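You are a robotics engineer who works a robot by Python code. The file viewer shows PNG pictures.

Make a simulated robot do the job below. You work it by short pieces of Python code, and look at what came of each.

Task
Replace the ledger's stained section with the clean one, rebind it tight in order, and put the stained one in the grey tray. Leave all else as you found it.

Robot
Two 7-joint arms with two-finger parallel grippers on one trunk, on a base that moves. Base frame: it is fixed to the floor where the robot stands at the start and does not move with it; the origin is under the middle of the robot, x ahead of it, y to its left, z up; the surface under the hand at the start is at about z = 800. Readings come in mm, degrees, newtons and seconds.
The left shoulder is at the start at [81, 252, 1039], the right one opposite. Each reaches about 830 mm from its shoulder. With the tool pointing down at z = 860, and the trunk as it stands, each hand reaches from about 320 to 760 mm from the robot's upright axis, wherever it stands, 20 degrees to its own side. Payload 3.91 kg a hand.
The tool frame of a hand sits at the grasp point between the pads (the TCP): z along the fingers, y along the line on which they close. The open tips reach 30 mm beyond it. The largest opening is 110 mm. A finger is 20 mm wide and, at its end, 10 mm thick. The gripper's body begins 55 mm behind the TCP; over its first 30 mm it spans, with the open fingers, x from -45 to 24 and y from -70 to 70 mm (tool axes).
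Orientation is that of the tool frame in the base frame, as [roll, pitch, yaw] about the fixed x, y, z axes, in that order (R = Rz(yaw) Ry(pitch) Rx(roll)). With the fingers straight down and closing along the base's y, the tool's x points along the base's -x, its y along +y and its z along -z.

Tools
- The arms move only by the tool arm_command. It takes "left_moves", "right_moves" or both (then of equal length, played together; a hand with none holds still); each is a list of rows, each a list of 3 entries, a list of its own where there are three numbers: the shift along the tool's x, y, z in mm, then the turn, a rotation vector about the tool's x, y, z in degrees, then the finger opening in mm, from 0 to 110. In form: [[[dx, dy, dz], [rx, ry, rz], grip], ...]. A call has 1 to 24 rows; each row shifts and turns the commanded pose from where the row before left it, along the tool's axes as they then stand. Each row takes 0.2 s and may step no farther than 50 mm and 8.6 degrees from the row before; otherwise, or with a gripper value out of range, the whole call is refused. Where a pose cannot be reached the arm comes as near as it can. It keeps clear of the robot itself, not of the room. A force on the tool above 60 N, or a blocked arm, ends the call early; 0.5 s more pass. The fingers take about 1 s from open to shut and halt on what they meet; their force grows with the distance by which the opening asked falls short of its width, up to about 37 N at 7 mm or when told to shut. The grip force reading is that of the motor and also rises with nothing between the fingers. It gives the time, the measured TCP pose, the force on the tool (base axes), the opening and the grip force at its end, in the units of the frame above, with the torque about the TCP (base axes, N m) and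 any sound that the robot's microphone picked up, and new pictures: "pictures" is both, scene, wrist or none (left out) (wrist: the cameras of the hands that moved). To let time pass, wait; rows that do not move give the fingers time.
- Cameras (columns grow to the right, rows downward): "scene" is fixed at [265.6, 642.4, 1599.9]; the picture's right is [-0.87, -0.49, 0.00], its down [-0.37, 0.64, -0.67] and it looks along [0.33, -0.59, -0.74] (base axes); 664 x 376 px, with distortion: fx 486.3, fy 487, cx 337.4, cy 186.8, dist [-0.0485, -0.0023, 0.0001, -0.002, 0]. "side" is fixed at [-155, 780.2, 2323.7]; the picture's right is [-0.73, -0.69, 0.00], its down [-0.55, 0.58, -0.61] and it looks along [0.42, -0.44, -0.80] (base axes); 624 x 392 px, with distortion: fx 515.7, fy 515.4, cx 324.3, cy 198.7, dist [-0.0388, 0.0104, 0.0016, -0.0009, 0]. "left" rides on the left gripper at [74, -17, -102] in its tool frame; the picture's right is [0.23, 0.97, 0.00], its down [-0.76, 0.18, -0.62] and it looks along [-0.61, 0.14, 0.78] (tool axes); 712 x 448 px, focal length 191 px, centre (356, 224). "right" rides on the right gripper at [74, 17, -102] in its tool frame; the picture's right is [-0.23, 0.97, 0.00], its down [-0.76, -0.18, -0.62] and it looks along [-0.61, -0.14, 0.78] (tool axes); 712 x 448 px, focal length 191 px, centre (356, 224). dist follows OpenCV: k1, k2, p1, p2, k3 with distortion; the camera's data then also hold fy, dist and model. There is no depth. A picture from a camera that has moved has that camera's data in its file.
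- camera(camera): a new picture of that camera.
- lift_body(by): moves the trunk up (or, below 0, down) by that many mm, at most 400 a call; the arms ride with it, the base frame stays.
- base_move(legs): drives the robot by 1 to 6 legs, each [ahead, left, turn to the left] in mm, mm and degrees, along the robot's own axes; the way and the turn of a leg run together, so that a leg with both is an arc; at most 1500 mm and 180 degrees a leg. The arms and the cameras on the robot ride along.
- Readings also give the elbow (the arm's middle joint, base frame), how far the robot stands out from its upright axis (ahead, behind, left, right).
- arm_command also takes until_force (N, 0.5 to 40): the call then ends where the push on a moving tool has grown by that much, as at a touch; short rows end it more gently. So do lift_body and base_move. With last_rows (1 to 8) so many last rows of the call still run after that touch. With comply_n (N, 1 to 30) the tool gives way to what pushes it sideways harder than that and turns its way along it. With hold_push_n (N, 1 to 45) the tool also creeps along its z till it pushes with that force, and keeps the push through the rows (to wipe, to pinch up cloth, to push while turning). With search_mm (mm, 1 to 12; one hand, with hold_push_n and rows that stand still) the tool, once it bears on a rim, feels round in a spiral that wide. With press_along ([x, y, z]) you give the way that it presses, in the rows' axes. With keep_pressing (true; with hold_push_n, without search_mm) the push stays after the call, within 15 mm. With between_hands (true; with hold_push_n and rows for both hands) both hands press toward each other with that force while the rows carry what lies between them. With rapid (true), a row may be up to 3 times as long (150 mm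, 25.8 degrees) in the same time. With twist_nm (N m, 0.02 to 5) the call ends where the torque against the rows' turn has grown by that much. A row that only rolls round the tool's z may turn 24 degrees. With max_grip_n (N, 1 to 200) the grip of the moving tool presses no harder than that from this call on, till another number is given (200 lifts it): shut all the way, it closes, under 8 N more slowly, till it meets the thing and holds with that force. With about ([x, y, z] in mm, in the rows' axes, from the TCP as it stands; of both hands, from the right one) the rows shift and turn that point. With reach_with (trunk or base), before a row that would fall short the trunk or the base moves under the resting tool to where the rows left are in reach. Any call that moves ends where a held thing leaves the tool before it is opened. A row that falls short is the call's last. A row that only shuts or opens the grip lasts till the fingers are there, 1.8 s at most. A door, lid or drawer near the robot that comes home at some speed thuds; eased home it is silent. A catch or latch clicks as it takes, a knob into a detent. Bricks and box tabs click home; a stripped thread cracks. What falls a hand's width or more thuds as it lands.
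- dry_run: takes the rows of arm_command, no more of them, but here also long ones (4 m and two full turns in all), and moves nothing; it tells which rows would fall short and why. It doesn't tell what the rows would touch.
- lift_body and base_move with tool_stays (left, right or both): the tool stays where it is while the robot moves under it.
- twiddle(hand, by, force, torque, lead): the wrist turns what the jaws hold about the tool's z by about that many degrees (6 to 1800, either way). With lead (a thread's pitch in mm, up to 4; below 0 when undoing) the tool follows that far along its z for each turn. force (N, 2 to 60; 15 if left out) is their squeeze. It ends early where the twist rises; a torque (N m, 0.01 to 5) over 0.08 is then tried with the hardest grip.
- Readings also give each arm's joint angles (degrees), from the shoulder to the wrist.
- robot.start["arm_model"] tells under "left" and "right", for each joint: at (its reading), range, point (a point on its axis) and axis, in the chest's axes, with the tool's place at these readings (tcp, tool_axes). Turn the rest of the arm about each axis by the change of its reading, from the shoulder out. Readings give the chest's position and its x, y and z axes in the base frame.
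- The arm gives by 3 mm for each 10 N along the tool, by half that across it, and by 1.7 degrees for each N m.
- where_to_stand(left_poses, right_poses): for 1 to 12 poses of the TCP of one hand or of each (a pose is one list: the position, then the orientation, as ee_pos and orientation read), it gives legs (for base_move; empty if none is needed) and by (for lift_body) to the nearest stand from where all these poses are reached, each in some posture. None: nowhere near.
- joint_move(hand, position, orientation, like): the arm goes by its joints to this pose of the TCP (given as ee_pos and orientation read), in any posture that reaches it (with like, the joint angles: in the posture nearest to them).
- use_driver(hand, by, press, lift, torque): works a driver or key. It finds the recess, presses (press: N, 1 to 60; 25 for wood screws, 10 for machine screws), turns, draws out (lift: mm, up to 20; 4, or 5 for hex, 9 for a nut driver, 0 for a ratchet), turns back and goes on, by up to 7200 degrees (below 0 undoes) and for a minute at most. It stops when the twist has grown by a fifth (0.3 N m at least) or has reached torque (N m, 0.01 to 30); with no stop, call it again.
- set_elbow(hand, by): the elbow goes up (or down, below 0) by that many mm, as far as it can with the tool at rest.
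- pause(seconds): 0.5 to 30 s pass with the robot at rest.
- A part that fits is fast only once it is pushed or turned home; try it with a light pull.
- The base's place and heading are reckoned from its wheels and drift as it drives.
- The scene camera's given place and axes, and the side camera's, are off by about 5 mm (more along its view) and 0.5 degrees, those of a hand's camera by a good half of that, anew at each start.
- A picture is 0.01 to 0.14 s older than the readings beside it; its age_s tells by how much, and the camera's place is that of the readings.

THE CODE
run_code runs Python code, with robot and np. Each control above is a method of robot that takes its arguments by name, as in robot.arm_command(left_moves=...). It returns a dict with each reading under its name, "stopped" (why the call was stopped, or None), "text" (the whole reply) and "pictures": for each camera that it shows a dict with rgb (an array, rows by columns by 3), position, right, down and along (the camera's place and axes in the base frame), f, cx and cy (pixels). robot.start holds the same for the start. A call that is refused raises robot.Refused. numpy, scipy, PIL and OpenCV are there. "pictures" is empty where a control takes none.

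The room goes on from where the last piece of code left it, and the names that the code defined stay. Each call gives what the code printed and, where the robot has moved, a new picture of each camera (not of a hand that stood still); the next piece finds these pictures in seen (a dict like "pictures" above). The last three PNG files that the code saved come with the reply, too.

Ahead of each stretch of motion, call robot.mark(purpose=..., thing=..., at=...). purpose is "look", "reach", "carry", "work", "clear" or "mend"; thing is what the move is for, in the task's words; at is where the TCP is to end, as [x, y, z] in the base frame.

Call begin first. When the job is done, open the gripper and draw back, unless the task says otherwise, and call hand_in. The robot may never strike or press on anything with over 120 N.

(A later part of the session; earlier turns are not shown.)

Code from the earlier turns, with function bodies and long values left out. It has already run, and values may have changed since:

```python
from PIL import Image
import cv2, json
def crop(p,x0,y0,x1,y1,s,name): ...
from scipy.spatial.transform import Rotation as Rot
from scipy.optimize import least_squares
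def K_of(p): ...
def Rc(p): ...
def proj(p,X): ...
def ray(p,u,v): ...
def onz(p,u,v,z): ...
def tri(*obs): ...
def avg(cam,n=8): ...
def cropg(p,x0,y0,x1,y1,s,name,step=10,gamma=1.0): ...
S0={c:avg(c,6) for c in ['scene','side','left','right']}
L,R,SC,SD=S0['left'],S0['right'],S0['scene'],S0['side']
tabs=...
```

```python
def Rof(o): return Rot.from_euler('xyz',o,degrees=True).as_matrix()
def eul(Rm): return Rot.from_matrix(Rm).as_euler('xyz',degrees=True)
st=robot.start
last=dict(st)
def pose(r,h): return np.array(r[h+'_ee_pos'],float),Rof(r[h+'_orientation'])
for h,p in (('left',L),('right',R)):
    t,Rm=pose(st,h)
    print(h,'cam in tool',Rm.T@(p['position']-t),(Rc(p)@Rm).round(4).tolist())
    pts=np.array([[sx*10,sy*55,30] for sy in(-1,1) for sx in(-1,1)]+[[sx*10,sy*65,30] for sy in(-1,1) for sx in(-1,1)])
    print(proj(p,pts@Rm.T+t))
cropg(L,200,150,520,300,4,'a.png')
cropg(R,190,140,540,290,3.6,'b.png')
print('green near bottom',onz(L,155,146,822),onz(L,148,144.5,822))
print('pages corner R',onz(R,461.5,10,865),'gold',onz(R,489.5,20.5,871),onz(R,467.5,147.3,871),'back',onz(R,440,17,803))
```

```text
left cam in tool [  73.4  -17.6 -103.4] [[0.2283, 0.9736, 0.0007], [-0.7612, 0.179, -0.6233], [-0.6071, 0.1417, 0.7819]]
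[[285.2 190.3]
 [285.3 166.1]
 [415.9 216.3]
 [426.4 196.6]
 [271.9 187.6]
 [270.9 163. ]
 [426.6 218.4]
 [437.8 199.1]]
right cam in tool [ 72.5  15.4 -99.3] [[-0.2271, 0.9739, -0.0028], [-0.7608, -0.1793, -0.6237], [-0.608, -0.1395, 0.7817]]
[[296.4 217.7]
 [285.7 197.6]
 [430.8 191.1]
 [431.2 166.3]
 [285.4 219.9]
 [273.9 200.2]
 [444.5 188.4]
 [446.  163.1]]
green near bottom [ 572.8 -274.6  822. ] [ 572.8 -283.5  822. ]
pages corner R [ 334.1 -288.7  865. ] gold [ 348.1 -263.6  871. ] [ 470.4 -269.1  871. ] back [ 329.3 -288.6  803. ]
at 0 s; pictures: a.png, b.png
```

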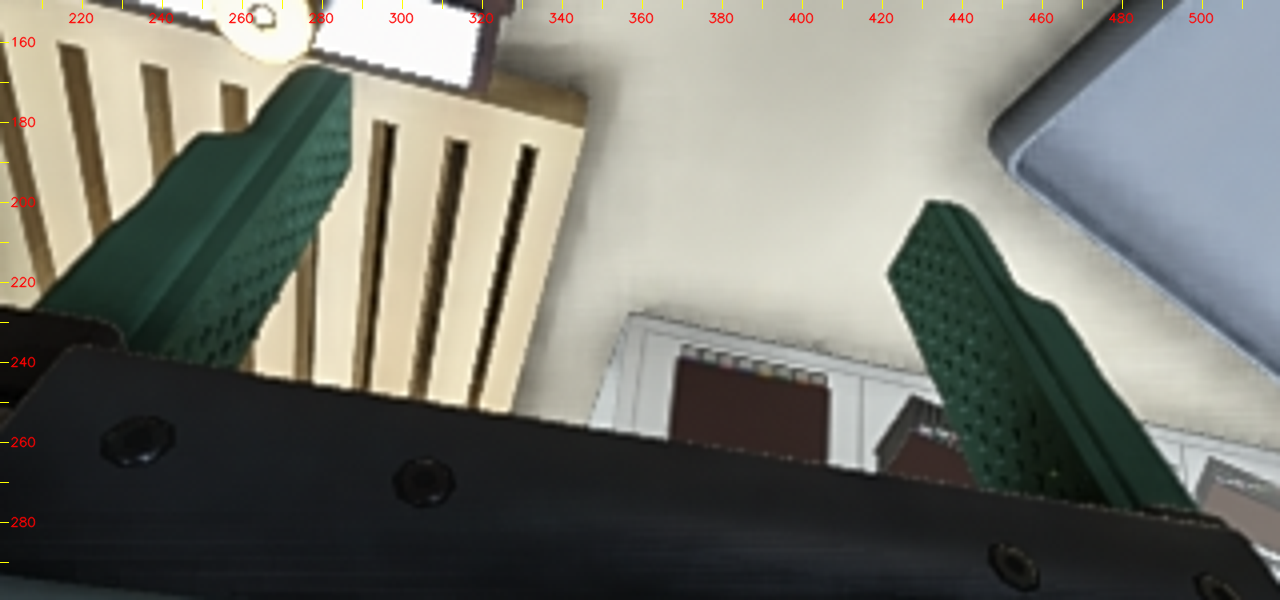

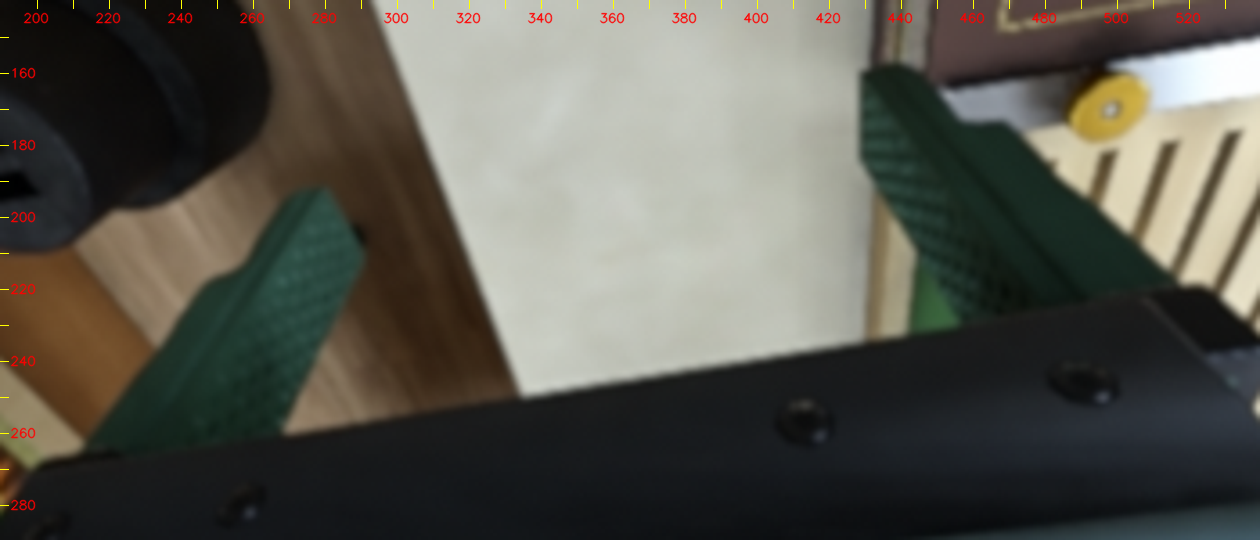

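```python
IM={'L0':('left',L),'R0':('right',R),'SC0':('scene',SC),'SD0':('side',SD)}
TOOLPOSE={'L0':pose(st,'left'),'R0':pose(st,'right')}
CORR={c:np.zeros(6) for c in['left','right','scene','side']}
def corr(cam,p,c=None):
    c=CORR[cam] if c is None else c
    R0_=Rot.from_matrix(Rc(p)).as_matrix()
    Rn=Rot.from_rotvec(np.radians(c[:3])).as_matrix()@R0_
    q=dict(p); q['position']=np.array(p['position'])+R0_.T@c[3:]; q['right'],q['down'],q['along']=Rn
    return q
def C(i): return corr(*IM[i])
def fproj(p,X):
    Xc=(np.atleast_2d(X)-p['position'])@Rc(p).T; x=Xc[:,0]/Xc[:,2]; y=Xc[:,1]/Xc[:,2]
    if 'dist' in p:
        k1,k2,p1,p2,k3=p['dist']; r2=x*x+y*y; g=1+k1*r2+k2*r2*r2
        x,y=x*g+2*p1*x*y+p2*(r2+2*x*x),y*g+p1*(r2+2*y*y)+2*p2*x*y
    return np.c_[x*p['f']+p['cx'],y*p.get('fy',p['f'])+p['cy']]
OBS=[]; TOBS=[]; PTS={}; EXTRA=[]
def ob(i,sig=0.7,**k):
    for n,uv in k.items(): OBS.append((i,n,np.array(uv,float),sig))
def BA(verbose=True):
    cams=['left','right','scene','side']
    names=sorted({o[1] for o in OBS})
    for n in names:
        if n not in PTS:
            os_=[(C(o[0]),*o[2]) for o in OBS if o[1]==n]
            PTS[n]=tri(*os_)[0] if len(os_)>1 else onz(*os_[0],850)
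    x0=np.r_[np.concatenate([CORR[c] for c in cams]),np.concatenate([PTS[n] for n in names])]
    pri={'left':[.35]*3+[2.5]*3,'right':[.35]*3+[2.5]*3,'scene':[.5]*3+[4,4,8],'side':[.5]*3+[4,4,8]}
    def res(x,det=False):
        cs={c:x[6*k:6*k+6] for k,c in enumerate(cams)}
        P_={n:x[24+3*k:27+3*k] for k,n in enumerate(names)}
        q={i:corr(c,p,cs[c]) for i,(c,p) in IM.items() if i in used}
        r=[cs[c]/pri[c] for c in cams]; d=[]
        for i,n,uv,s in OBS:
            e=fproj(q[i],P_[n])[0]-uv; r.append(e/s); d.append((i,n,e))
        for i,X,uv,s in TOBS:
            t,Rm=TOOLPOSE[i]; e=fproj(q[i],t+Rm@np.array(X,float))[0]-uv; r.append(e/s); d.append((i,str(X),e))
        for f in EXTRA: r.append(np.atleast_1d(f(P_)))
        r.append(np.concatenate([P_[n]-PTS[n] for n in names])/500)
        return d if det else np.concatenate(r)
    used={o[0] for o in OBS}|{o[0] for o in TOBS}
    s=least_squares(res,x0,loss='soft_l1',f_scale=2.0)
    for k,c in enumerate(cams): CORR[c]=s.x[6*k:6*k+6]
    for k,n in enumerate(names): PTS[n]=s.x[24+3*k:27+3*k]
    if verbose:
        for c in cams: print(c,np.round(CORR[c],2).tolist())
        for n in names: print(n,PTS[n])
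        print('big',[(i,n,e.round(1).tolist()) for i,n,e in res(s.x,True) if np.abs(e).max()>1.3],'cost',round(s.cost,1))
ob('L0',nutR=(111.3,112.6),nutL=(265.3,153.3),gFR=(72.5,60),gFL=(306,129.3),barRn=(51.5,79),barLn=(320,152),barLf=(317.7,171))
ob('R0',nutR=(498,169.6),nutL=(617,150.3),gFR=(467.5,147.3),gFL=(648.7,115),gNR=(489.5,20.5),barRn=(450.5,164),barLn=(661,130.3),barLf=(649,148))
ob('SC0',0.5,nutR=(428,110),gFR=(444,113.5),gFL=(403.7,166),gNR=(492.5,131.7),gNL=(457,189.3),cNL=(460.5,200.3),bNL=(454.3,222.5),grTF=(323.5,30),grBF=(323.7,83))
ob('SD0',0.5,nutL=(358,193.3),gFL=(357,208),gNL=(383.5,228.7),cNL=(382.3,237),bNL=(380.5,247.7),grTF=(331.5,106.5),grBF=(330.5,136))
ob('L0',1.0,grTF=(129,340))
for X,uv in [((10,-55,30),(287.3,168)),((-10,-55,30),(287.3,191)),((10,55,30),(431.5,199.5)),((-10,55,30),(421.5,218))]: TOBS.append(('L0',X,np.array(uv),1.5))
for X,uv in [((10,-55,30),(281,191.5)),((-10,-55,30),(291.5,210)),((10,55,30),(429.3,160)),((-10,55,30),(429.3,184))]: TOBS.append(('R0',X,np.array(uv),1.5))
EXTRA[:]=[lambda P:np.array([P[n][2]-P['gFL'][2] for n in['gFR','gNR','gNL','cNL']])/0.5,
 lambda P:(P['nutL'][2]-P['nutR'][2])/0.5, lambda P:(P['bNL'][2]-800)/4,
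 lambda P:(P['gFL']-P['gFR']-P['gNL']+P['gNR'])[:2]/0.7, lambda P:(P['grTF']-P['grBF'])[:2]/3]
BA()
cmd={h:pose(st,h) for h in('left','right')}; grip={'left':110.,'right':110.}
def plan(h,wps,vmax=40,wmax=7.5,ease=True,n=None,start=None):
    """wps: (pos,R or None,grip or None); returns poses along the polyline with eased speed"""
    p0,R0_=start or cmd[h]; g0=grip[h]; nodes=[(p0,R0_,g0)]
    for w in wps:
        w=tuple(w)+(None,)*(3-len(w))
        nodes.append((np.array(w[0],float) if w[0] is not None else nodes[-1][0],nodes[-1][1] if w[1] is None else w[1],nodes[-1][2] if w[2] is None else w[2]))
    cost=[max(np.linalg.norm(b[0]-a[0])/vmax,np.degrees(Rot.from_matrix(a[1].T@b[1]).magnitude())/wmax,1e-3) for a,b in zip(nodes,nodes[1:])]
    T=np.r_[0,np.cumsum(cost)]
    if n is None:
        n=max(1,int(np.ceil(T[-1]+(1.2 if ease and T[-1]>1 else 0))))
    w=np.ones(n)
    if ease and n>=3: w[0]=w[-1]=0.4
    s=np.cumsum(w)/w.sum()*T[-1]; out=[]
    for x in s:
        k=min(np.searchsorted(T,x-1e-9)-1,len(cost)-1); k=max(k,0); f=(x-T[k])/cost[k]; a,b=nodes[k],nodes[k+1]
        out.append((a[0]+f*(b[0]-a[0]),a[1]@Rot.from_rotvec(f*Rot.from_matrix(a[1].T@b[1]).as_rotvec()).as_matrix(),a[2]+f*(b[2]-a[2])))
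    return out
def rows_of(h,poses,start=None):
    p,Rm=start or cmd[h]; rows=[]
    for q,Rq,g in poses:
        rows.append([(Rm.T@(q-p)).round(3).tolist(),np.degrees(Rot.from_matrix(Rm.T@Rq).as_rotvec()).round(4).tolist(),float(np.clip(round(g,2),0,110))]); p,Rm=q,Rq
    return rows
def show(r,hs=('left','right')):
    print('t',r.get('t'),'stopped',r.get('stopped'),[ (k,r[k]) for k in r if 'sound' in k or 'heard' in k])
    for h in hs:
        print(' ',h,r[h+'_ee_pos'],r[h+'_orientation'],'F',r[h+'_wrist_force'],'T',r[h+'_torque'],'open',r[h+'_opening'],r[h+'_grip_force'],'q',r[h+'_joint angles'])
def run(poses,quiet=False,**kw):
    global last
    N=max(len(v) for v in poses.values())
    poses={h:list(v)+[v[-1]]*(N-len(v)) for h,v in poses.items()}
    for k in range(0,N,24):
        a={h+'_moves':rows_of(h,v[k:k+24]) for h,v in poses.items()}
        r=robot.arm_command(**a,**kw); last=r
        for h,v in poses.items():
            e=v[k:k+24][-1]; cmd[h]=(e[0],e[1]); grip[h]=e[2]
            if r['stopped'] or any(x in kw for x in('hold_push_n','comply_n')): cmd[h]=pose(r,h)
        if r['stopped']: break
    if not quiet: show(r,list(poses))
    return r
def go(h,*wps,vmax=40,wmax=7.5,n=None,ease=True,**kw): return run({h:plan(h,wps,vmax,wmax,ease,n)},**kw)
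def dry(h,*wps):
    ps=[];p,Rm=cmd[h];g=grip[h]
    for w in wps:
        w=tuple(w)+(None,)*(3-len(w)); p=np.array(w[0],float); Rm=Rm if w[1] is None else w[1]; ps.append((p,Rm,g))
    print(robot.dry_run(**{h+'_moves':rows_of(h,ps)})['text'])
def DOWN(yaw=0): return Rof([180,0,180+yaw])
def snap(i,cam,n=4):
    p=avg(cam,n); IM[i]=(cam,p)
    if cam in('left','right'): TOOLPOSE[i]=pose(last,cam)
    return p
dry('left',((510,-93,960),DOWN(0)),((510,-93,910),DOWN(0)))
dry('right',((506,-235,960),DOWN(0)),((506,-235,910),DOWN(0)))
for uv in [(216,237),(175,293),(230,229),(185,246)]:
    t,Rm=TOOLPOSE['L0'];q=C('L0');o=Rm.T@(q['position']-t);d=Rm.T@ray(q,*uv);print(uv,[o+d*(z-o[2])/d[2] for z in(-55,-70)])
```

```text
left [-0.03, 0.25, -0.21, -2.07, -1.81, 2.35]
right [0.56, 0.18, 0.01, 2.97, 3.21, 2.55]
scene [0.1, -0.65, 0.46, 1.78, 1.48, -10.2]
side [0.29, 0.07, -0.09, -0.8, 0.46, 4.02]
bNL [347.7 -29.1 801.6]
barLf [528.7 -39.9 881.6]
barLn [506.2 -39.9 880.7]
barRn [ 494.9 -292.2  878.5]
cNL [348.2 -27.6 874.1]
gFL [486.6 -58.  874.1]
gFR [ 476.4 -269.6  873.9]
gNL [365.4 -53.3 874. ]
gNR [ 355.4 -264.8  874. ]
grBF [ 817.6 -281.4  827.5]
grTF [ 817.2 -282.5  984.6]
nutL [514.9 -95.2 894.9]
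nutR [ 508.  -235.7  894.8]
big [('L0', '(-10, -55, 30)', [0.3, 1.5]), ('L0', '(-10, 55, 30)', [-1.3, 0.1]), ('R0', '(-10, -55, 30)', [1.0, 1.8]), ('R0', '(10, 55, 30)', [-0.1, -1.6])] cost 14.9
every row is in reach
every row is in reach
(216, 237) [array([ 22.3, -54.3, -55. ]), array([ 39. , -42.8, -70. ])]
(175, 293) [array([-16.4, -78.5, -55. ]), array([ 13.1, -59.1, -70. ])]
(230, 229) [array([ 26.9, -49.3, -55. ]), array([ 42.1, -39.5, -70. ])]
(185, 246) [array([ 15.6, -65.3, -55. ]), array([ 34.5, -50.2, -70. ])]
at 0 s; pictures: scene, side
```

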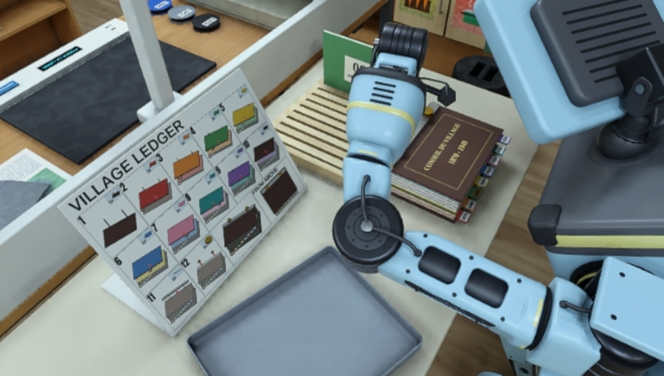

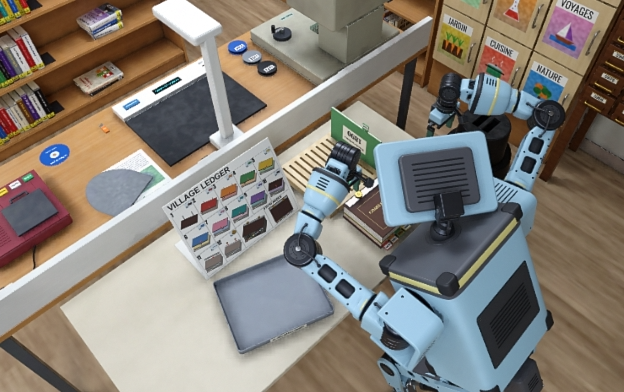

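```python
robot.mark(purpose='reach',thing="ledger's left nut",at=[515,-95,913])
r=go('left',((515,-95,950),DOWN(-2.8),48))
p=snap('L1','left'); 
t,Rm=TOOLPOSE['L1']; print(Rm.T@(p['position']-t))
print(proj(C('L1'),[PTS[n] for n in['nutL','nutR','gFL','gFR','barLn','barLf','barRn']]))
cropg(p,0,0,480,330,2.6,'a.png',step=20)
cropg(p,290,120,450,260,7,'b.png')
```

```text
t 1.4 stopped None []
  left [514.4, -95.0, 950.0] [-180.0, -0.3, 177.2] F [-0.8, 0.4, 0.5] T [0.02, -0.01, -0.04] open 47.4 0.0 q [129.6, -5.9, -80.1, 68.2, 92.4, -100.9, 72.0]
[  73.5  -17.9 -102.7]
[[359.5 181.7]
 [184.2 144.6]
 [405.9 149.4]
 [138.9  84.6]
 [418.8 176.1]
 [410.6 197. ]
 [113.8 107.7]]
at 1 s; pictures: scene, left, side, a.png, b.png
```

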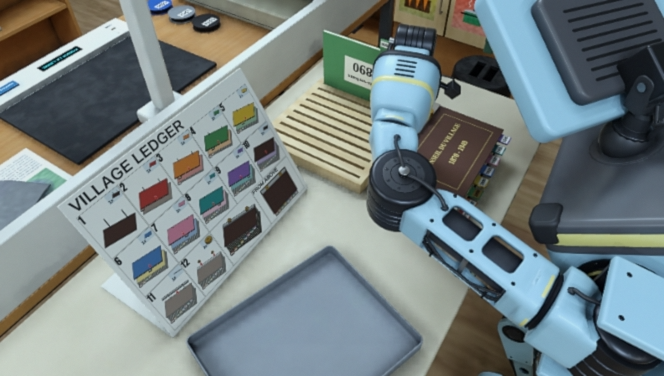

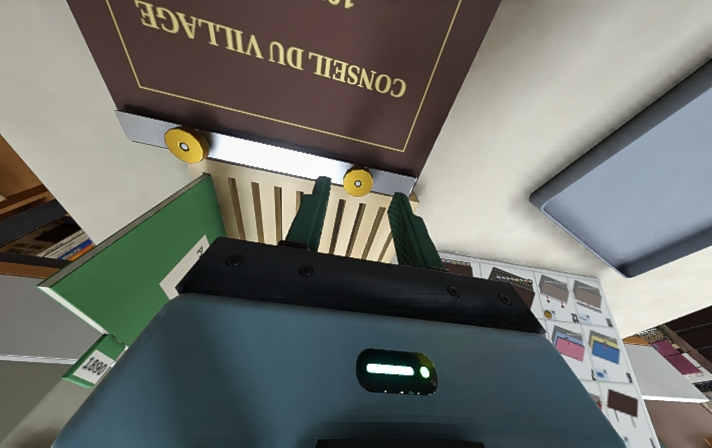

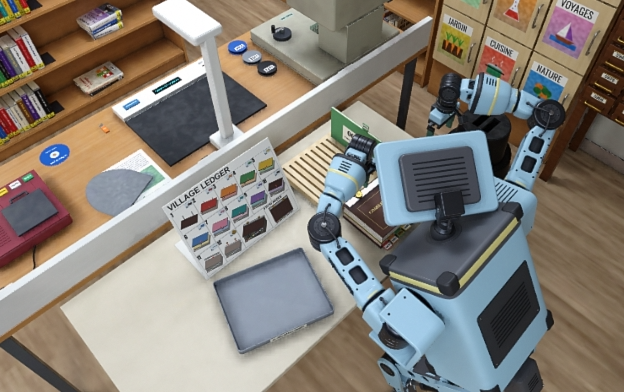

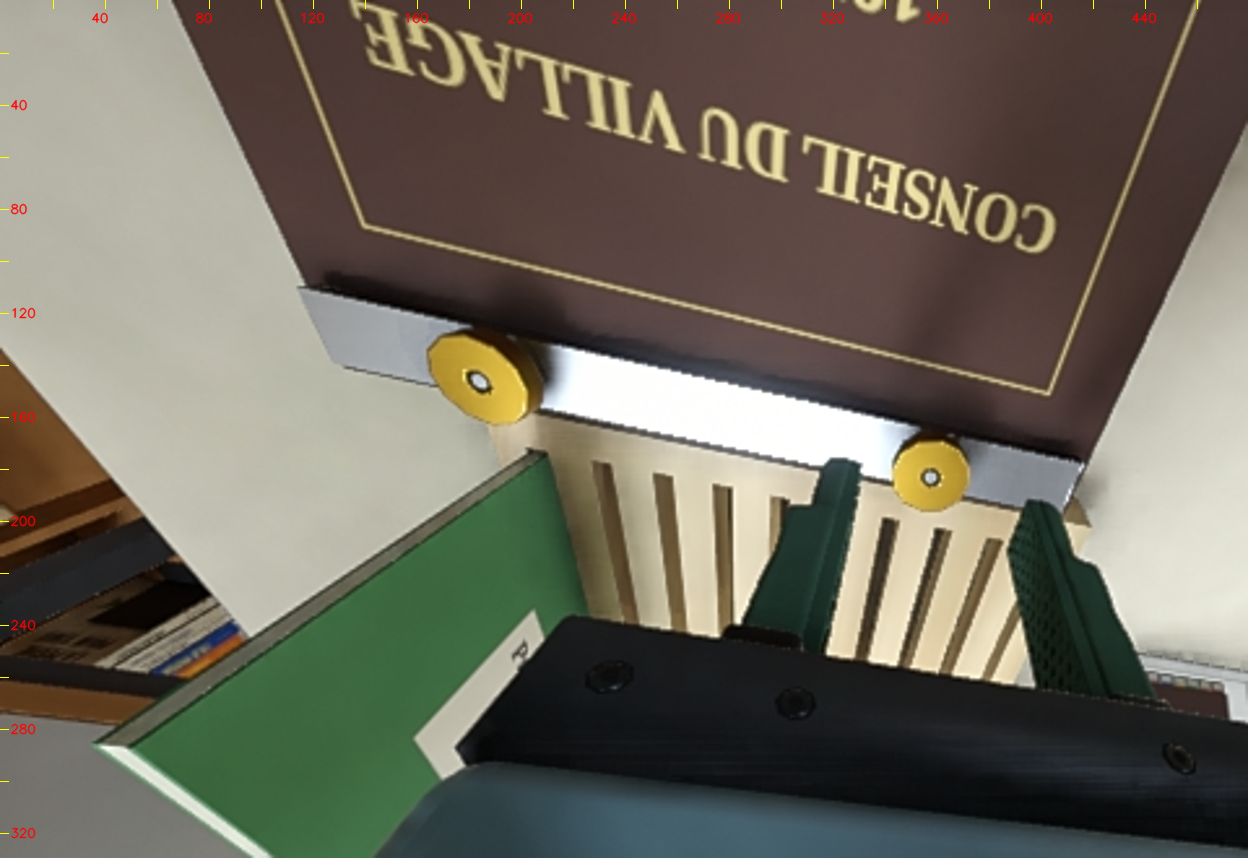

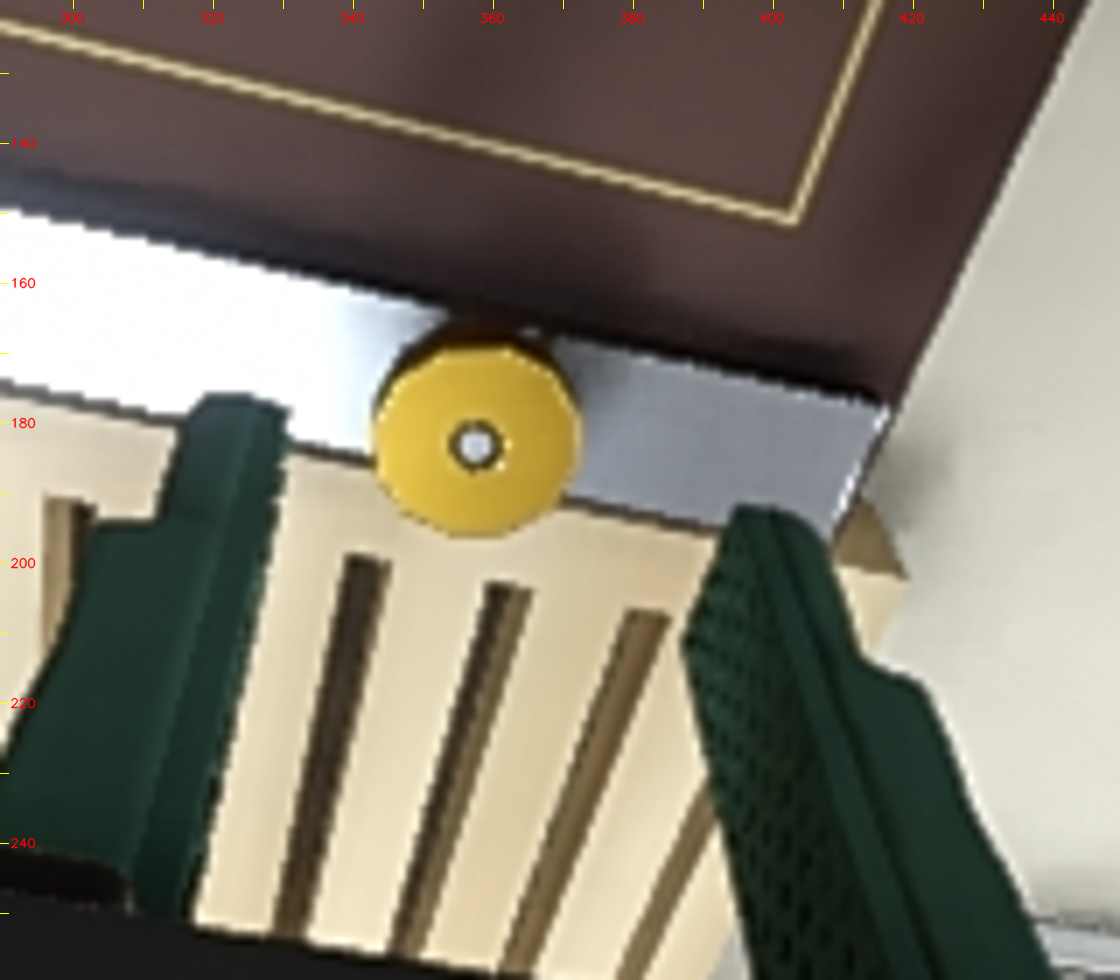

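```python
ob('L1',0.6,nutL=(357.5,183),nutR=(184.3,146),gFL=(403,151),gFR=(139.5,86.5),barLn=(416.3,177.5),barRn=(114.7,110),barRf=(131.5,140.5),grTN=(51,286.5),grBN=(210,174),rackNL=(419.3,202))
ob('L0',0.7,grBN=(155,146),rackNL=(346.3,181.5),barRf=(66.5,105))
ob('SD0',0.7,grTN=(381,142.5))
for X,uv in [((10,-23.7,30),(331,178)),((10,23.7,30),(394,192)),((-10,23.7,30),(387,211))]: TOBS.append(('L1',X,np.array(uv),1.5))
EXTRA+= [lambda P:(P['grTN']-P['grBN'])[:2]/3, lambda P:(P['grTN'][2]-P['grTF'][2])/1.0, lambda P:(P['grBN'][2]-P['grBF'][2])/1.0,lambda P:(P['rackNL'][2]-P['grBN'][2])/0.5,
 lambda P:np.array([P[n][2]-P['barLn'][2] for n in['barLf','barRn','barRf']])/0.5]
BA()
q=C('L1'); z=PTS['nutL'][2]
print('nut dia',np.linalg.norm(onz(q,343,182,z)-onz(q,372.3,183.5,z)),np.linalg.norm(onz(q,357.5,168.7,z)-onz(q,357.5,196.3,z)),'hole',np.linalg.norm(onz(q,353.7,183,z)-onz(q,361.5,183,z)),'post tip',np.linalg.norm(onz(q,355.3,183,z)-onz(q,359.8,183,z)))
print('green thick',onz(q,36,285,PTS['grTN'][2]),onz(q,51,286.5,PTS['grTN'][2]))
zr=PTS['rackNL'][2]
print('slots',[onz(q,*uv,zr) for uv in[(339,198.7),(345.3,200),(359.5,202.7),(365.7,204),(379.3,206.3),(385.3,207.5)]])
cropg(IM['L1'][1],150,110,290,220,8,'a.png')
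cropg(IM['L1'][1],20,250,160,400,7,'b.png')
```

```text
left [0.42, -0.04, 0.05, -2.71, -3.19, 1.83]
right [1.12, 0.42, 0.11, 3.58, 1.91, 3.08]
scene [0.12, -0.51, 0.47, 2.36, 1.22, -12.22]
side [0.27, 0.12, 0.06, -0.91, 0.57, 0.45]
bNL [349.1 -29.2 800.7]
barLf [531.1 -39.7 878.1]
barLn [508.5 -40.3 878. ]
barRf [ 519.9 -292.   878.1]
barRn [ 497.6 -292.6  877.7]
cNL [349.7 -28.8 872. ]
gFL [488.6 -59.3 872. ]
gFR [ 478.8 -270.8  872.1]
gNL [367.  -54.5 872. ]
gNR [ 357.3 -265.9  872.1]
grBF [ 821.2 -281.9  825.8]
grBN [ 571.3 -271.6  825.7]
grTF [ 820.  -282.   985.2]
grTN [ 569.6 -270.4  985.1]
nutL [517.  -96.3 893.2]
nutR [ 510.3 -236.8  893.3]
rackNL [563.2  -0.5 825.6]
big [('R0', 'barRn', [0.5, 1.4]), ('L0', 'barRf', [1.4, 1.1]), ('L0', '(-10, -55, 30)', [0.3, 1.5]), ('L0', '(-10, 55, 30)', [-1.8, 0.6]), ('R0', '(-10, -55, 30)', [0.9, 1.4]), ('R0', '(10, 55, 30)', [0.6, -2.0]), ('L1', '(-10, 23.7, 30)', [-1.7, 0.8])] cost 30.4
nut dia 26.248963418866218 27.016044059774583 hole 6.980889410125498 post tip 4.027435561770163
green thick [ 569.5 -277.8  985.1] [ 569.7 -270.4  985.1]
slots [array([ 578. , -110.2,  825.6]), array([ 578.5, -101.5,  825.6]), array([579.3, -81.6, 825.6]), array([579.8, -72.7, 825.6]), array([580.1, -53.2, 825.6]), array([580.5, -44.4, 825.6])]
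at 1 s; pictures: a.png, b.png
```

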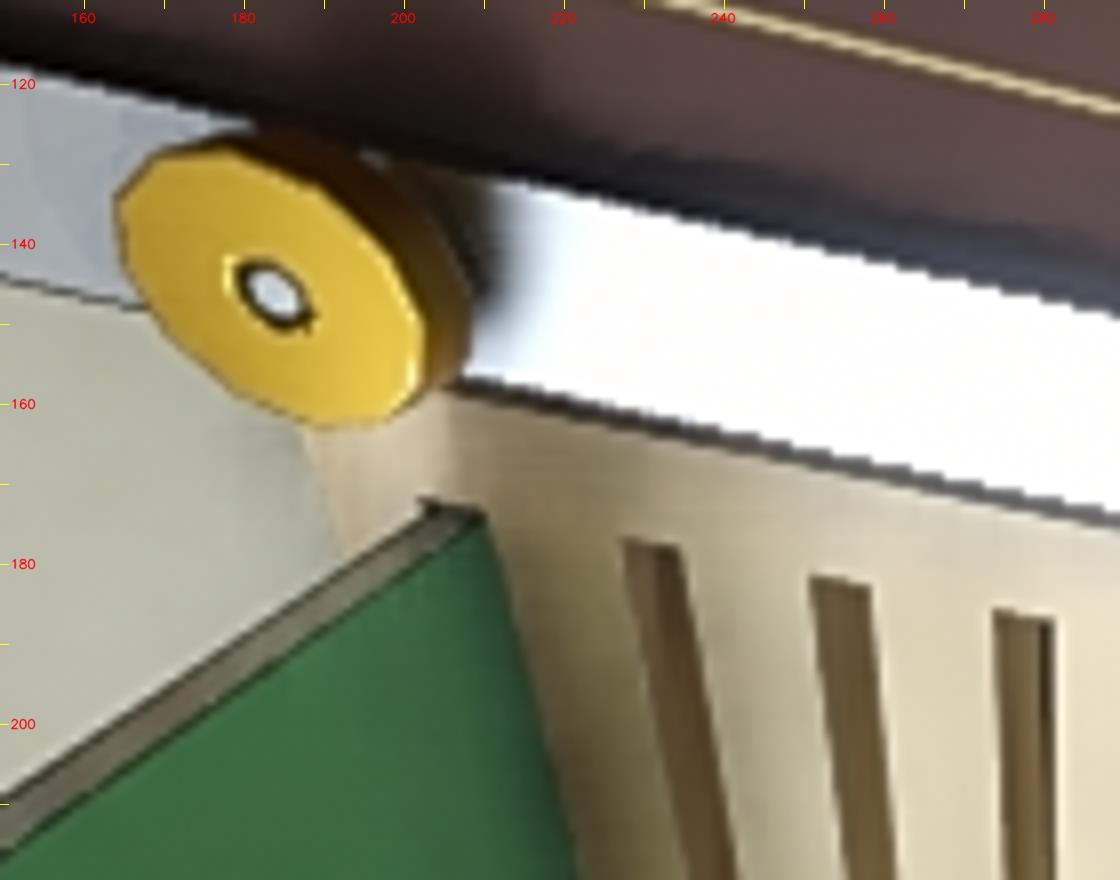

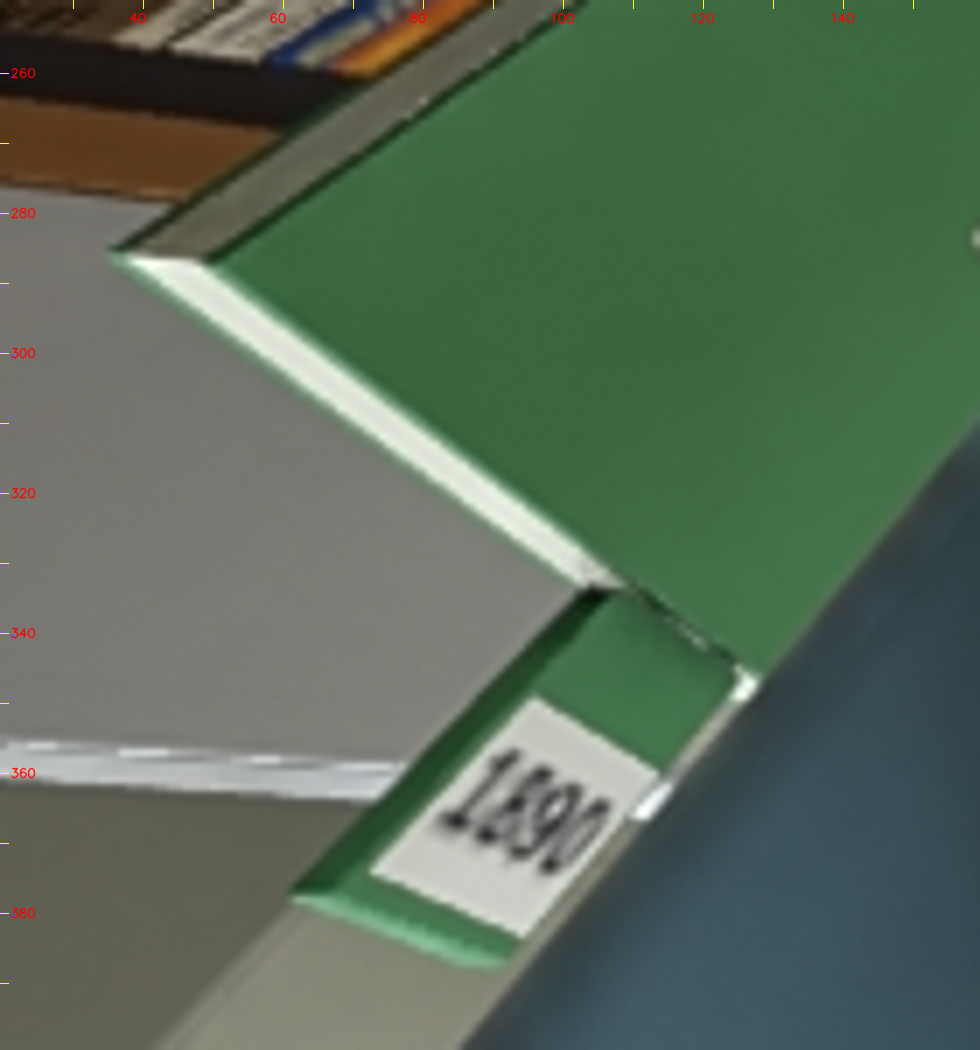

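```python
r=go('left',((516.8,-96.2,912),DOWN(-2.8),40),vmax=20)
p=snap('L2','left'); t,Rm=TOOLPOSE['L2']; print(Rm.T@(p['position']-t))
print(proj(C('L2'),[PTS[n] for n in['nutL','nutR','gFL','gFR','barLn','barLf','barRn']]))
cropg(p,290,140,450,270,7,'b.png')
cropg(p,60,40,260,230,5,'a.png')
```

```text
t 2.6 stopped None []
  left [516.7, -95.1, 913.6] [180.0, 0.0, 177.1] F [1.2, 1.1, 5.4] T [0.11, 0.0, 0.05] open 40.9 0.0 q [125.9, -5.5, -81.9, 69.3, 89.6, -98.2, 72.2]
[  73.2  -18.1 -102.6]
[[358.8 203.4]
 [142.6 160.4]
 [413.8 164.5]
 [ 83.5  85.9]
 [428.7 195.1]
 [418.7 217.4]
 [ 54.3 115.3]]
at 3 s; pictures: scene, left, side, b.png, a.png
```

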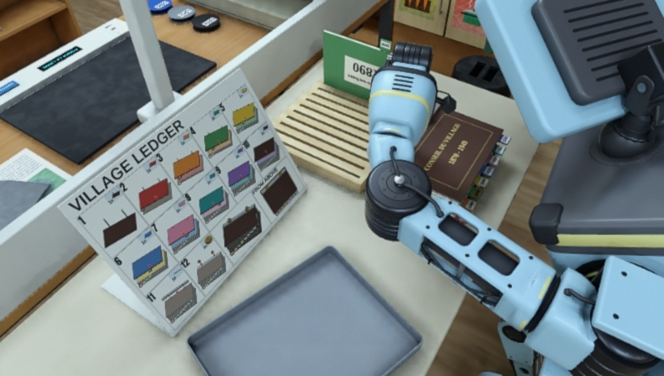

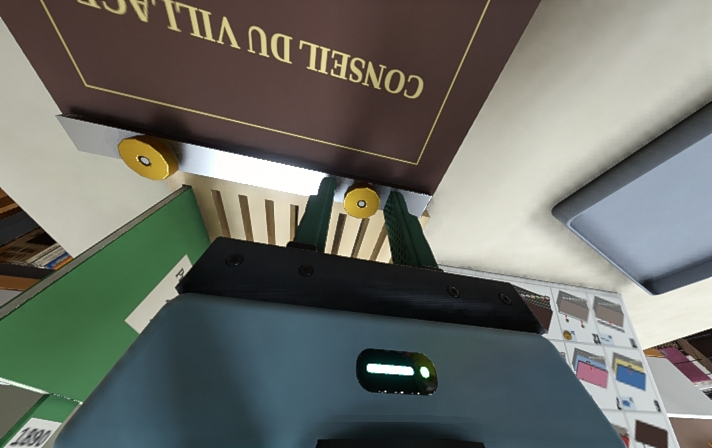

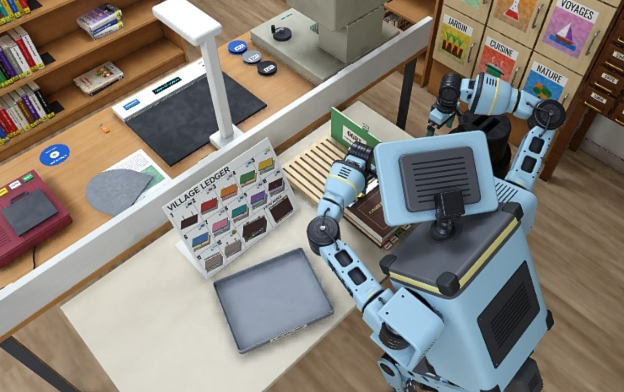

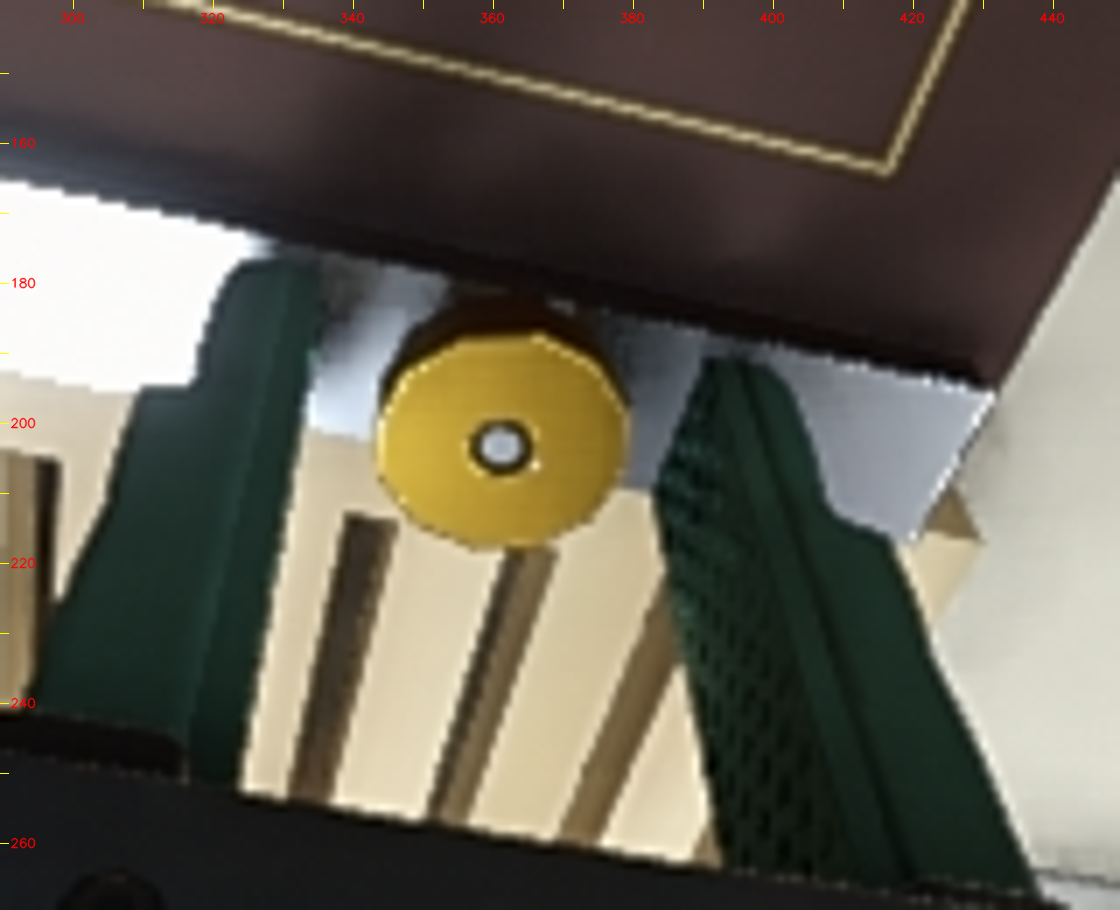

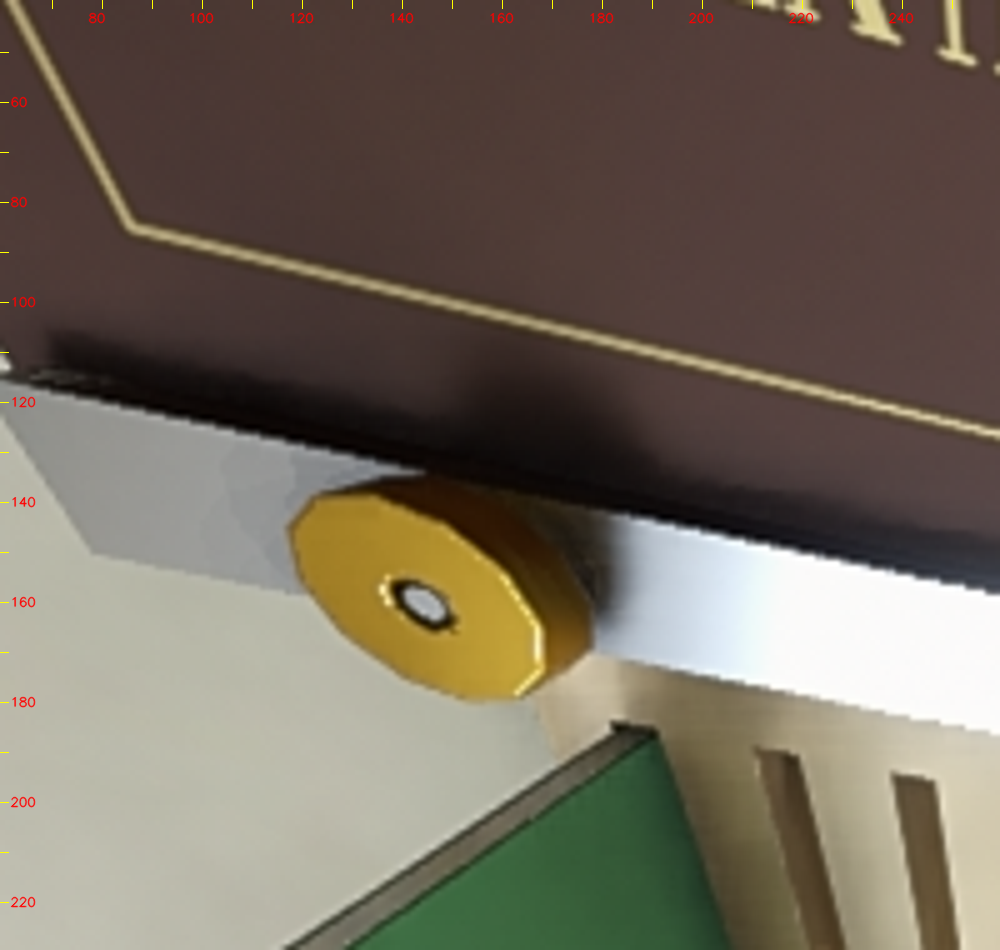

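```python
IMC={}
def C(i):
    q=corr(*IM[i])
    if i in IMC:
        d=IMC[i]; q=corr(IM[i][0],q,d)
    return q
LOOSE={}
def BA(verbose=True,only=None):
    cams=['left','right','scene','side']
    names=sorted({o[1] for o in OBS})
    used=sorted({o[0] for o in OBS}|{o[0] for o in TOBS})
    himg=[i for i in used if IM[i][0] in('left','right')]
    for n in names:
        if n not in PTS:
            os_=[(C(o[0]),*o[2]) for o in OBS if o[1]==n]
            PTS[n]=tri(*os_)[0] if len(os_)>1 else onz(*os_[0],850)
    x0=np.r_[np.concatenate([CORR[c] for c in cams]),np.concatenate([PTS[n] for n in names]),np.concatenate([IMC.get(i,np.zeros(6)) for i in himg])]
    pri={'left':[.35]*3+[2.5]*3,'right':[.35]*3+[2.5]*3,'scene':[.5]*3+[4,4,8],'side':[.5]*3+[4,4,8]}
    o2=24+3*len(names)
    def res(x,det=False):
        cs={c:x[6*k:6*k+6] for k,c in enumerate(cams)}
        P_={n:x[24+3*k:27+3*k] for k,n in enumerate(names)}
        ic={i:x[o2+6*k:o2+6*k+6] for k,i in enumerate(himg)}
        q0={i:corr(IM[i][0],IM[i][1],cs[IM[i][0]]) for i in used}
        q={i:(corr(None,q0[i],ic[i]) if i in ic else q0[i]) for i in used}
        r=[cs[c]/pri[c] for c in cams]+[ic[i]/LOOSE.get(i,[.1]*3+[.7]*3) for i in himg]; d=[]
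        for i,n,uv,s in OBS:
            e=fproj(q[i],P_[n])[0]-uv; r.append(e/s); d.append((i,n,e))
        for i,X,uv,s in TOBS:
            e=fproj(toolcam(IM[i][0],cs[IM[i][0]]),np.array(X,float))[0]-uv; r.append(e/s); d.append((i,str(X),e))
        for f in EXTRA: r.append(np.atleast_1d(f(P_)))
        r.append(np.concatenate([P_[n]-PTS[n] for n in names])/500)
        return d if det else np.concatenate(r)
    s=least_squares(res,x0,loss='soft_l1',f_scale=2.0,max_nfev=40)
    for k,c in enumerate(cams): CORR[c]=s.x[6*k:6*k+6]
    for k,n in enumerate(names): PTS[n]=s.x[24+3*k:27+3*k]
    for k,i in enumerate(himg): IMC[i]=s.x[o2+6*k:o2+6*k+6]
    if verbose:
        for c in cams: print(c,np.round(CORR[c],2).tolist())
        for i in himg: print(i,np.round(IMC[i],2).tolist())
        for n in names:
            if only is None or n in only: print(n,PTS[n])
        print('big',[(i,n,e.round(1).tolist()) for i,n,e in res(s.x,True) if np.abs(e).max()>1.3],'cost',round(s.cost,1))
def toolcam(h,c=None):
    ids=[i for i in TOOLPOSE if IM[i][0]==h]
    key=(h,len(ids))
    if key not in _tc:
        pos=np.mean([TOOLPOSE[i][1].T@(IM[i][1]['position']-TOOLPOSE[i][0]) for i in ids],0)
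        Rm=Rot.from_matrix([Rc(IM[i][1])@TOOLPOSE[i][1] for i in ids]).mean().as_matrix()
        _tc[key]=dict(position=pos,right=Rm[0],down=Rm[1],along=Rm[2],f=191.4,cx=356.,cy=224.)
    return corr(h,_tc[key],c)
_tc={}
ob('L2',0.5,nutL=(361,203.3),nutR=(144.3,160.2),gFL=(416.3,163.7),gFR=(86,85.3),barLn=(431.3,195.8),barLf=(420.5,217),barRf=(78,150),grBN=(191.3,187),rackNL=(430,217))
for X,uv in [((10,-20.4,30),(335,177)),((10,20.4,30),(390.7,190.7)),((-10,20.4,30),(383,208.7))]: TOBS.append(('L2',X,np.array(uv),1.2))
EXTRA.append(lambda P:(P['barLn'][2]-883.3)/1.0)
BA()
print(toolcam('left')['position'],toolcam('right')['position'])
r=robot.pause(seconds=0.5); show(r)
```

```text
left [0.11, 0.19, -0.11, -2.48, -1.6, 0.91]
right [0.69, 0.22, -0.0, 3.24, 2.96, 2.49]
scene [0.05, -0.59, 0.4, 2.33, 0.98, -9.8]
side [0.25, 0.08, -0.01, -1.05, 0.29, 3.4]
L0 [0.05, 0.0, -0.0, -0.27, 0.1, 0.37]
L1 [-0.01, -0.02, -0.04, 0.92, -0.1, -0.87]
L2 [-0.03, 0.03, 0.02, -0.72, -0.02, -0.28]
R0 [0.05, 0.02, -0.01, 0.26, 0.39, 0.18]
bNL [349.  -30.5 801.5]
barLf [529.4 -40.6 881.6]
barLn [507.5 -40.5 881.6]
barRf [ 517.2 -291.2  881.8]
barRn [ 495.7 -291.3  881. ]
cNL [349.2 -28.4 874.7]
gFL [487.5 -59.  874.7]
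gFR [ 477.2 -270.   874.5]
gNL [366.5 -54.2 874.6]
gNR [ 356.5 -265.1  874.7]
grBF [ 817.9 -281.   829.8]
grBN [ 568.6 -269.8  829.7]
grTF [ 817.2 -281.7  987.1]
grTN [ 567.7 -269.2  987.3]
nutL [515.9 -96.  895.8]
nutR [ 508.9 -236.2  895.8]
rackNL [561.   -1.5 829.7]
big [('R0', 'barRn', [1.3, 1.2]), ('L1', 'barRf', [-2.5, -1.1]), ('L0', '(10, -55, 30)', [1.6, -0.0]), ('L0', '(-10, -55, 30)', [1.3, 1.2]), ('L0', '(-10, 55, 30)', [-1.3, -0.1]), ('R0', '(-10, -55, 30)', [0.8, 1.7]), ('R0', '(10, 55, 30)', [-0.3, -1.7]), ('L1', '(10, -23.7, 30)', [1.5, -0.7]), ('L1', '(10, 23.7, 30)', [-0.4, -1.7]), ('L1', '(-10, 23.7, 30)', [-1.7, 0.1]), ('L2', '(10, -20.4, 30)', [2.0, 1.2]), ('L2', '(-10, 20.4, 30)', [-1.5, 1.7])] cost 41.3
[  73.4  -20.4 -101.2] [ 68.   17.6 -99.2]
t 3.1 stopped None []
  left [516.7, -95.1, 913.6] [180.0, 0.0, 177.1] F [-0.5, 0.2, 4.9] T [0.07, 0.07, -0.03] open 40.9 0.3 q [125.9, -5.5, -81.9, 69.2, 89.6, -98.2, 72.2]
  right [428.5, -415.5, 1042.6] [-179.9, 0.1, -179.9] F [-0.8, -0.4, 0.5] T [0.0, 0.05, -0.01] open 109.9 0.0 q [20.6, 119.7, 26.4, 106.6, 121.0, -91.8, 27.4]
at 3 s; pictures: scene, side
```

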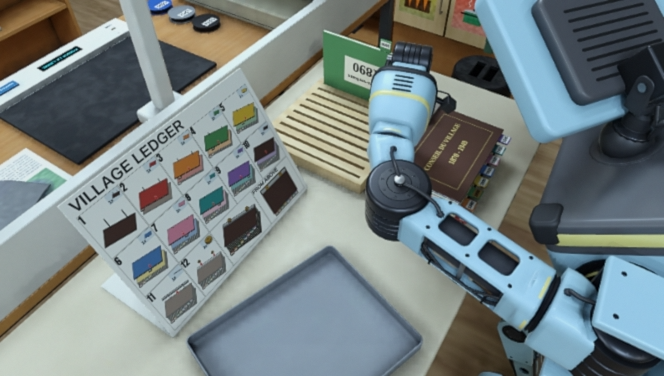

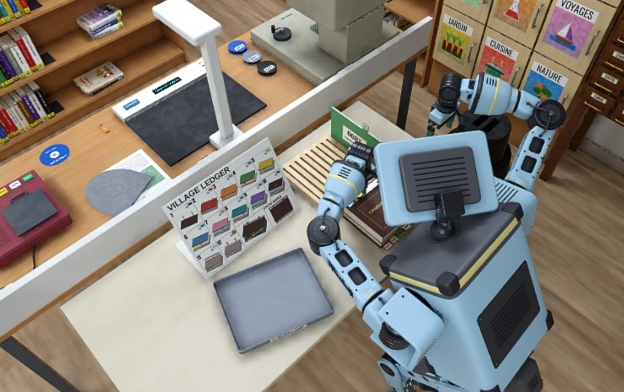

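```python
def intool(h,uv,z):
    q=toolcam(h); d=ray(q,*uv); o=q['position']; return o+d*(z-o[2])/d[2]
print('nut in tool',intool('left',(361,203.3),16.5))
robot.mark(purpose='work',thing="ledger's left nut",at=[516,-96,915])
r=run({'left':[(np.array([516.2,-95.8,915.3]),DOWN(-2.8),30),(np.array([516.2,-95.8,915.3]),DOWN(-2.8),10)]})
r=run({'left':[(np.array([516.2,-95.8,915.3]),DOWN(1.2),10)]})
print(r['text'])
```

```text
nut in tool [ 1.1 -0.2 16.5]
t 4.3 stopped None []
  left [515.5, -95.8, 913.5] [179.9, 0.0, 177.1] F [1.6, 0.6, 0.4] T [0.05, 0.02, 0.01] open 25.7 36.2 q [126.0, -5.5, -81.9, 69.5, 89.6, -98.4, 72.5]
t 4.9 stopped None []
  left [515.4, -95.8, 913.6] [179.8, -0.1, -179.0] F [2.3, 2.0, -3.0] T [-0.05, 0.0, -0.11] open 25.7 36.8 q [125.9, -5.5, -81.8, 69.6, 89.4, -98.5, 76.2]
t: 4.9
left_ee_pos: [515.4, -95.8, 913.6]
left_orientation: [179.8, -0.1, -179.0]
left_wrist_force: [2.3, 2.0, -3.0]
left_torque: [-0.05, 0.0, -0.11]
left_opening: 25.7
left_grip_force: 36.8
left_joint angles: [125.9, -5.5, -81.8, 69.6, 89.4, -98.5, 76.2]
left_elbow: [408.6, 188.3, 1059.3]
right_ee_pos: [430.6, -416.2, 1042.2]
right_orientation: [-179.9, 0.0, -179.9]
right_wrist_force: [-0.2, 0.2, -0.6]
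right_torque: [-0.01, -0.01, -0.01]
right_opening: 109.9
right_grip_force: 0.1
right_joint angles: [20.6, 119.8, 26.4, 106.6, 121.0, -91.8, 27.4]
right_elbow: [144.4, -534.6, 1206.8]
left joints allow a turn about the tool's z of: [240.0, -90.0]
trunk travel left (down, up): [-300.0, 214.0]
robot x, y, heading: [-3.1, 0.3, -0.1]
stands out: [561.0, 315.0, 312.0, 613.0]
chest position: [63.8, -0.6, 1052.9]
chest axes: [[0.8339, 0.0, -0.552], [0.0, 1.0, -0.0001], [0.552, 0.0001, 0.8339]]
at 5 s; pictures: scene, left, side
```

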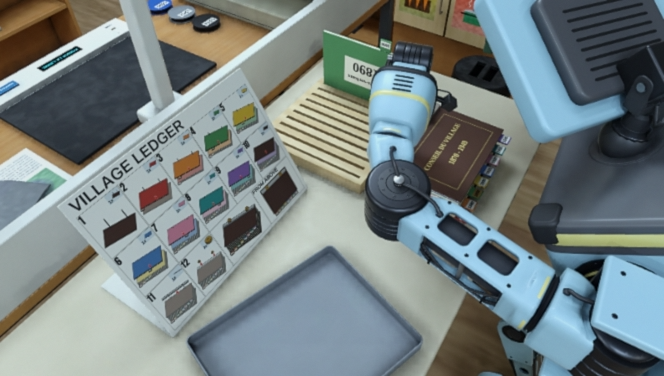

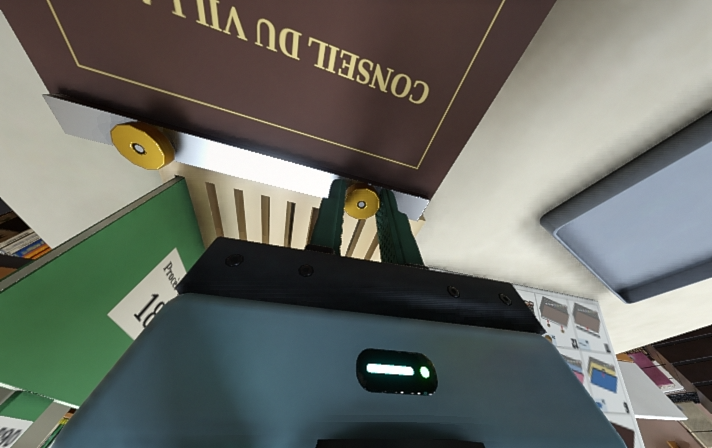

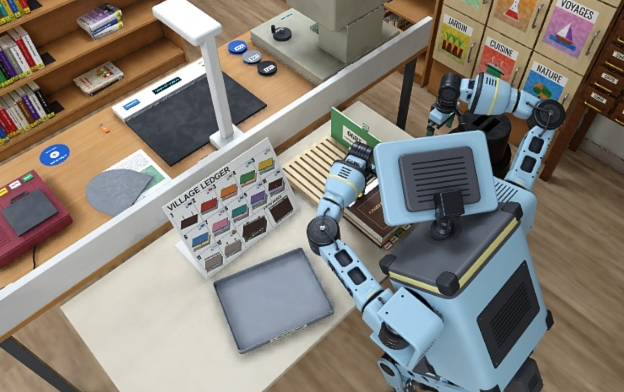

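```python
P0=np.array([516.0,-96.0,915.3])
r=run({'left':[(P0,DOWN(8),10),(P0+[0,0,.05],DOWN(16),10)]})
r=run({'left':[(P0+[0,0,.1],DOWN(36),10),(P0+[0,0,.2],DOWN(56),10),(P0+[0,0,.3],DOWN(70),10)]})
p=snap('L3','left'); cropg(p,290,140,450,270,7,'b.png')
```

```text
t 5.7 stopped None []
  left [515.5, -95.8, 913.6] [179.9, 0.0, -164.3] F [-1.1, 4.8, -3.2] T [-0.08, 0.0, -0.06] open 25.7 37.5 q [127.6, -5.5, -83.0, 69.3, 91.3, -97.8, 90.9]
t 6.6 stopped None []
  left [515.6, -95.9, 913.7] [179.8, 0.0, -110.2] F [-1.3, 4.9, -3.7] T [-0.04, -0.11, 0.0] open 25.7 37.4 q [126.9, -5.5, -82.9, 69.3, 90.9, -97.6, 144.9]
at 7 s; pictures: scene, left, side, b.png
```

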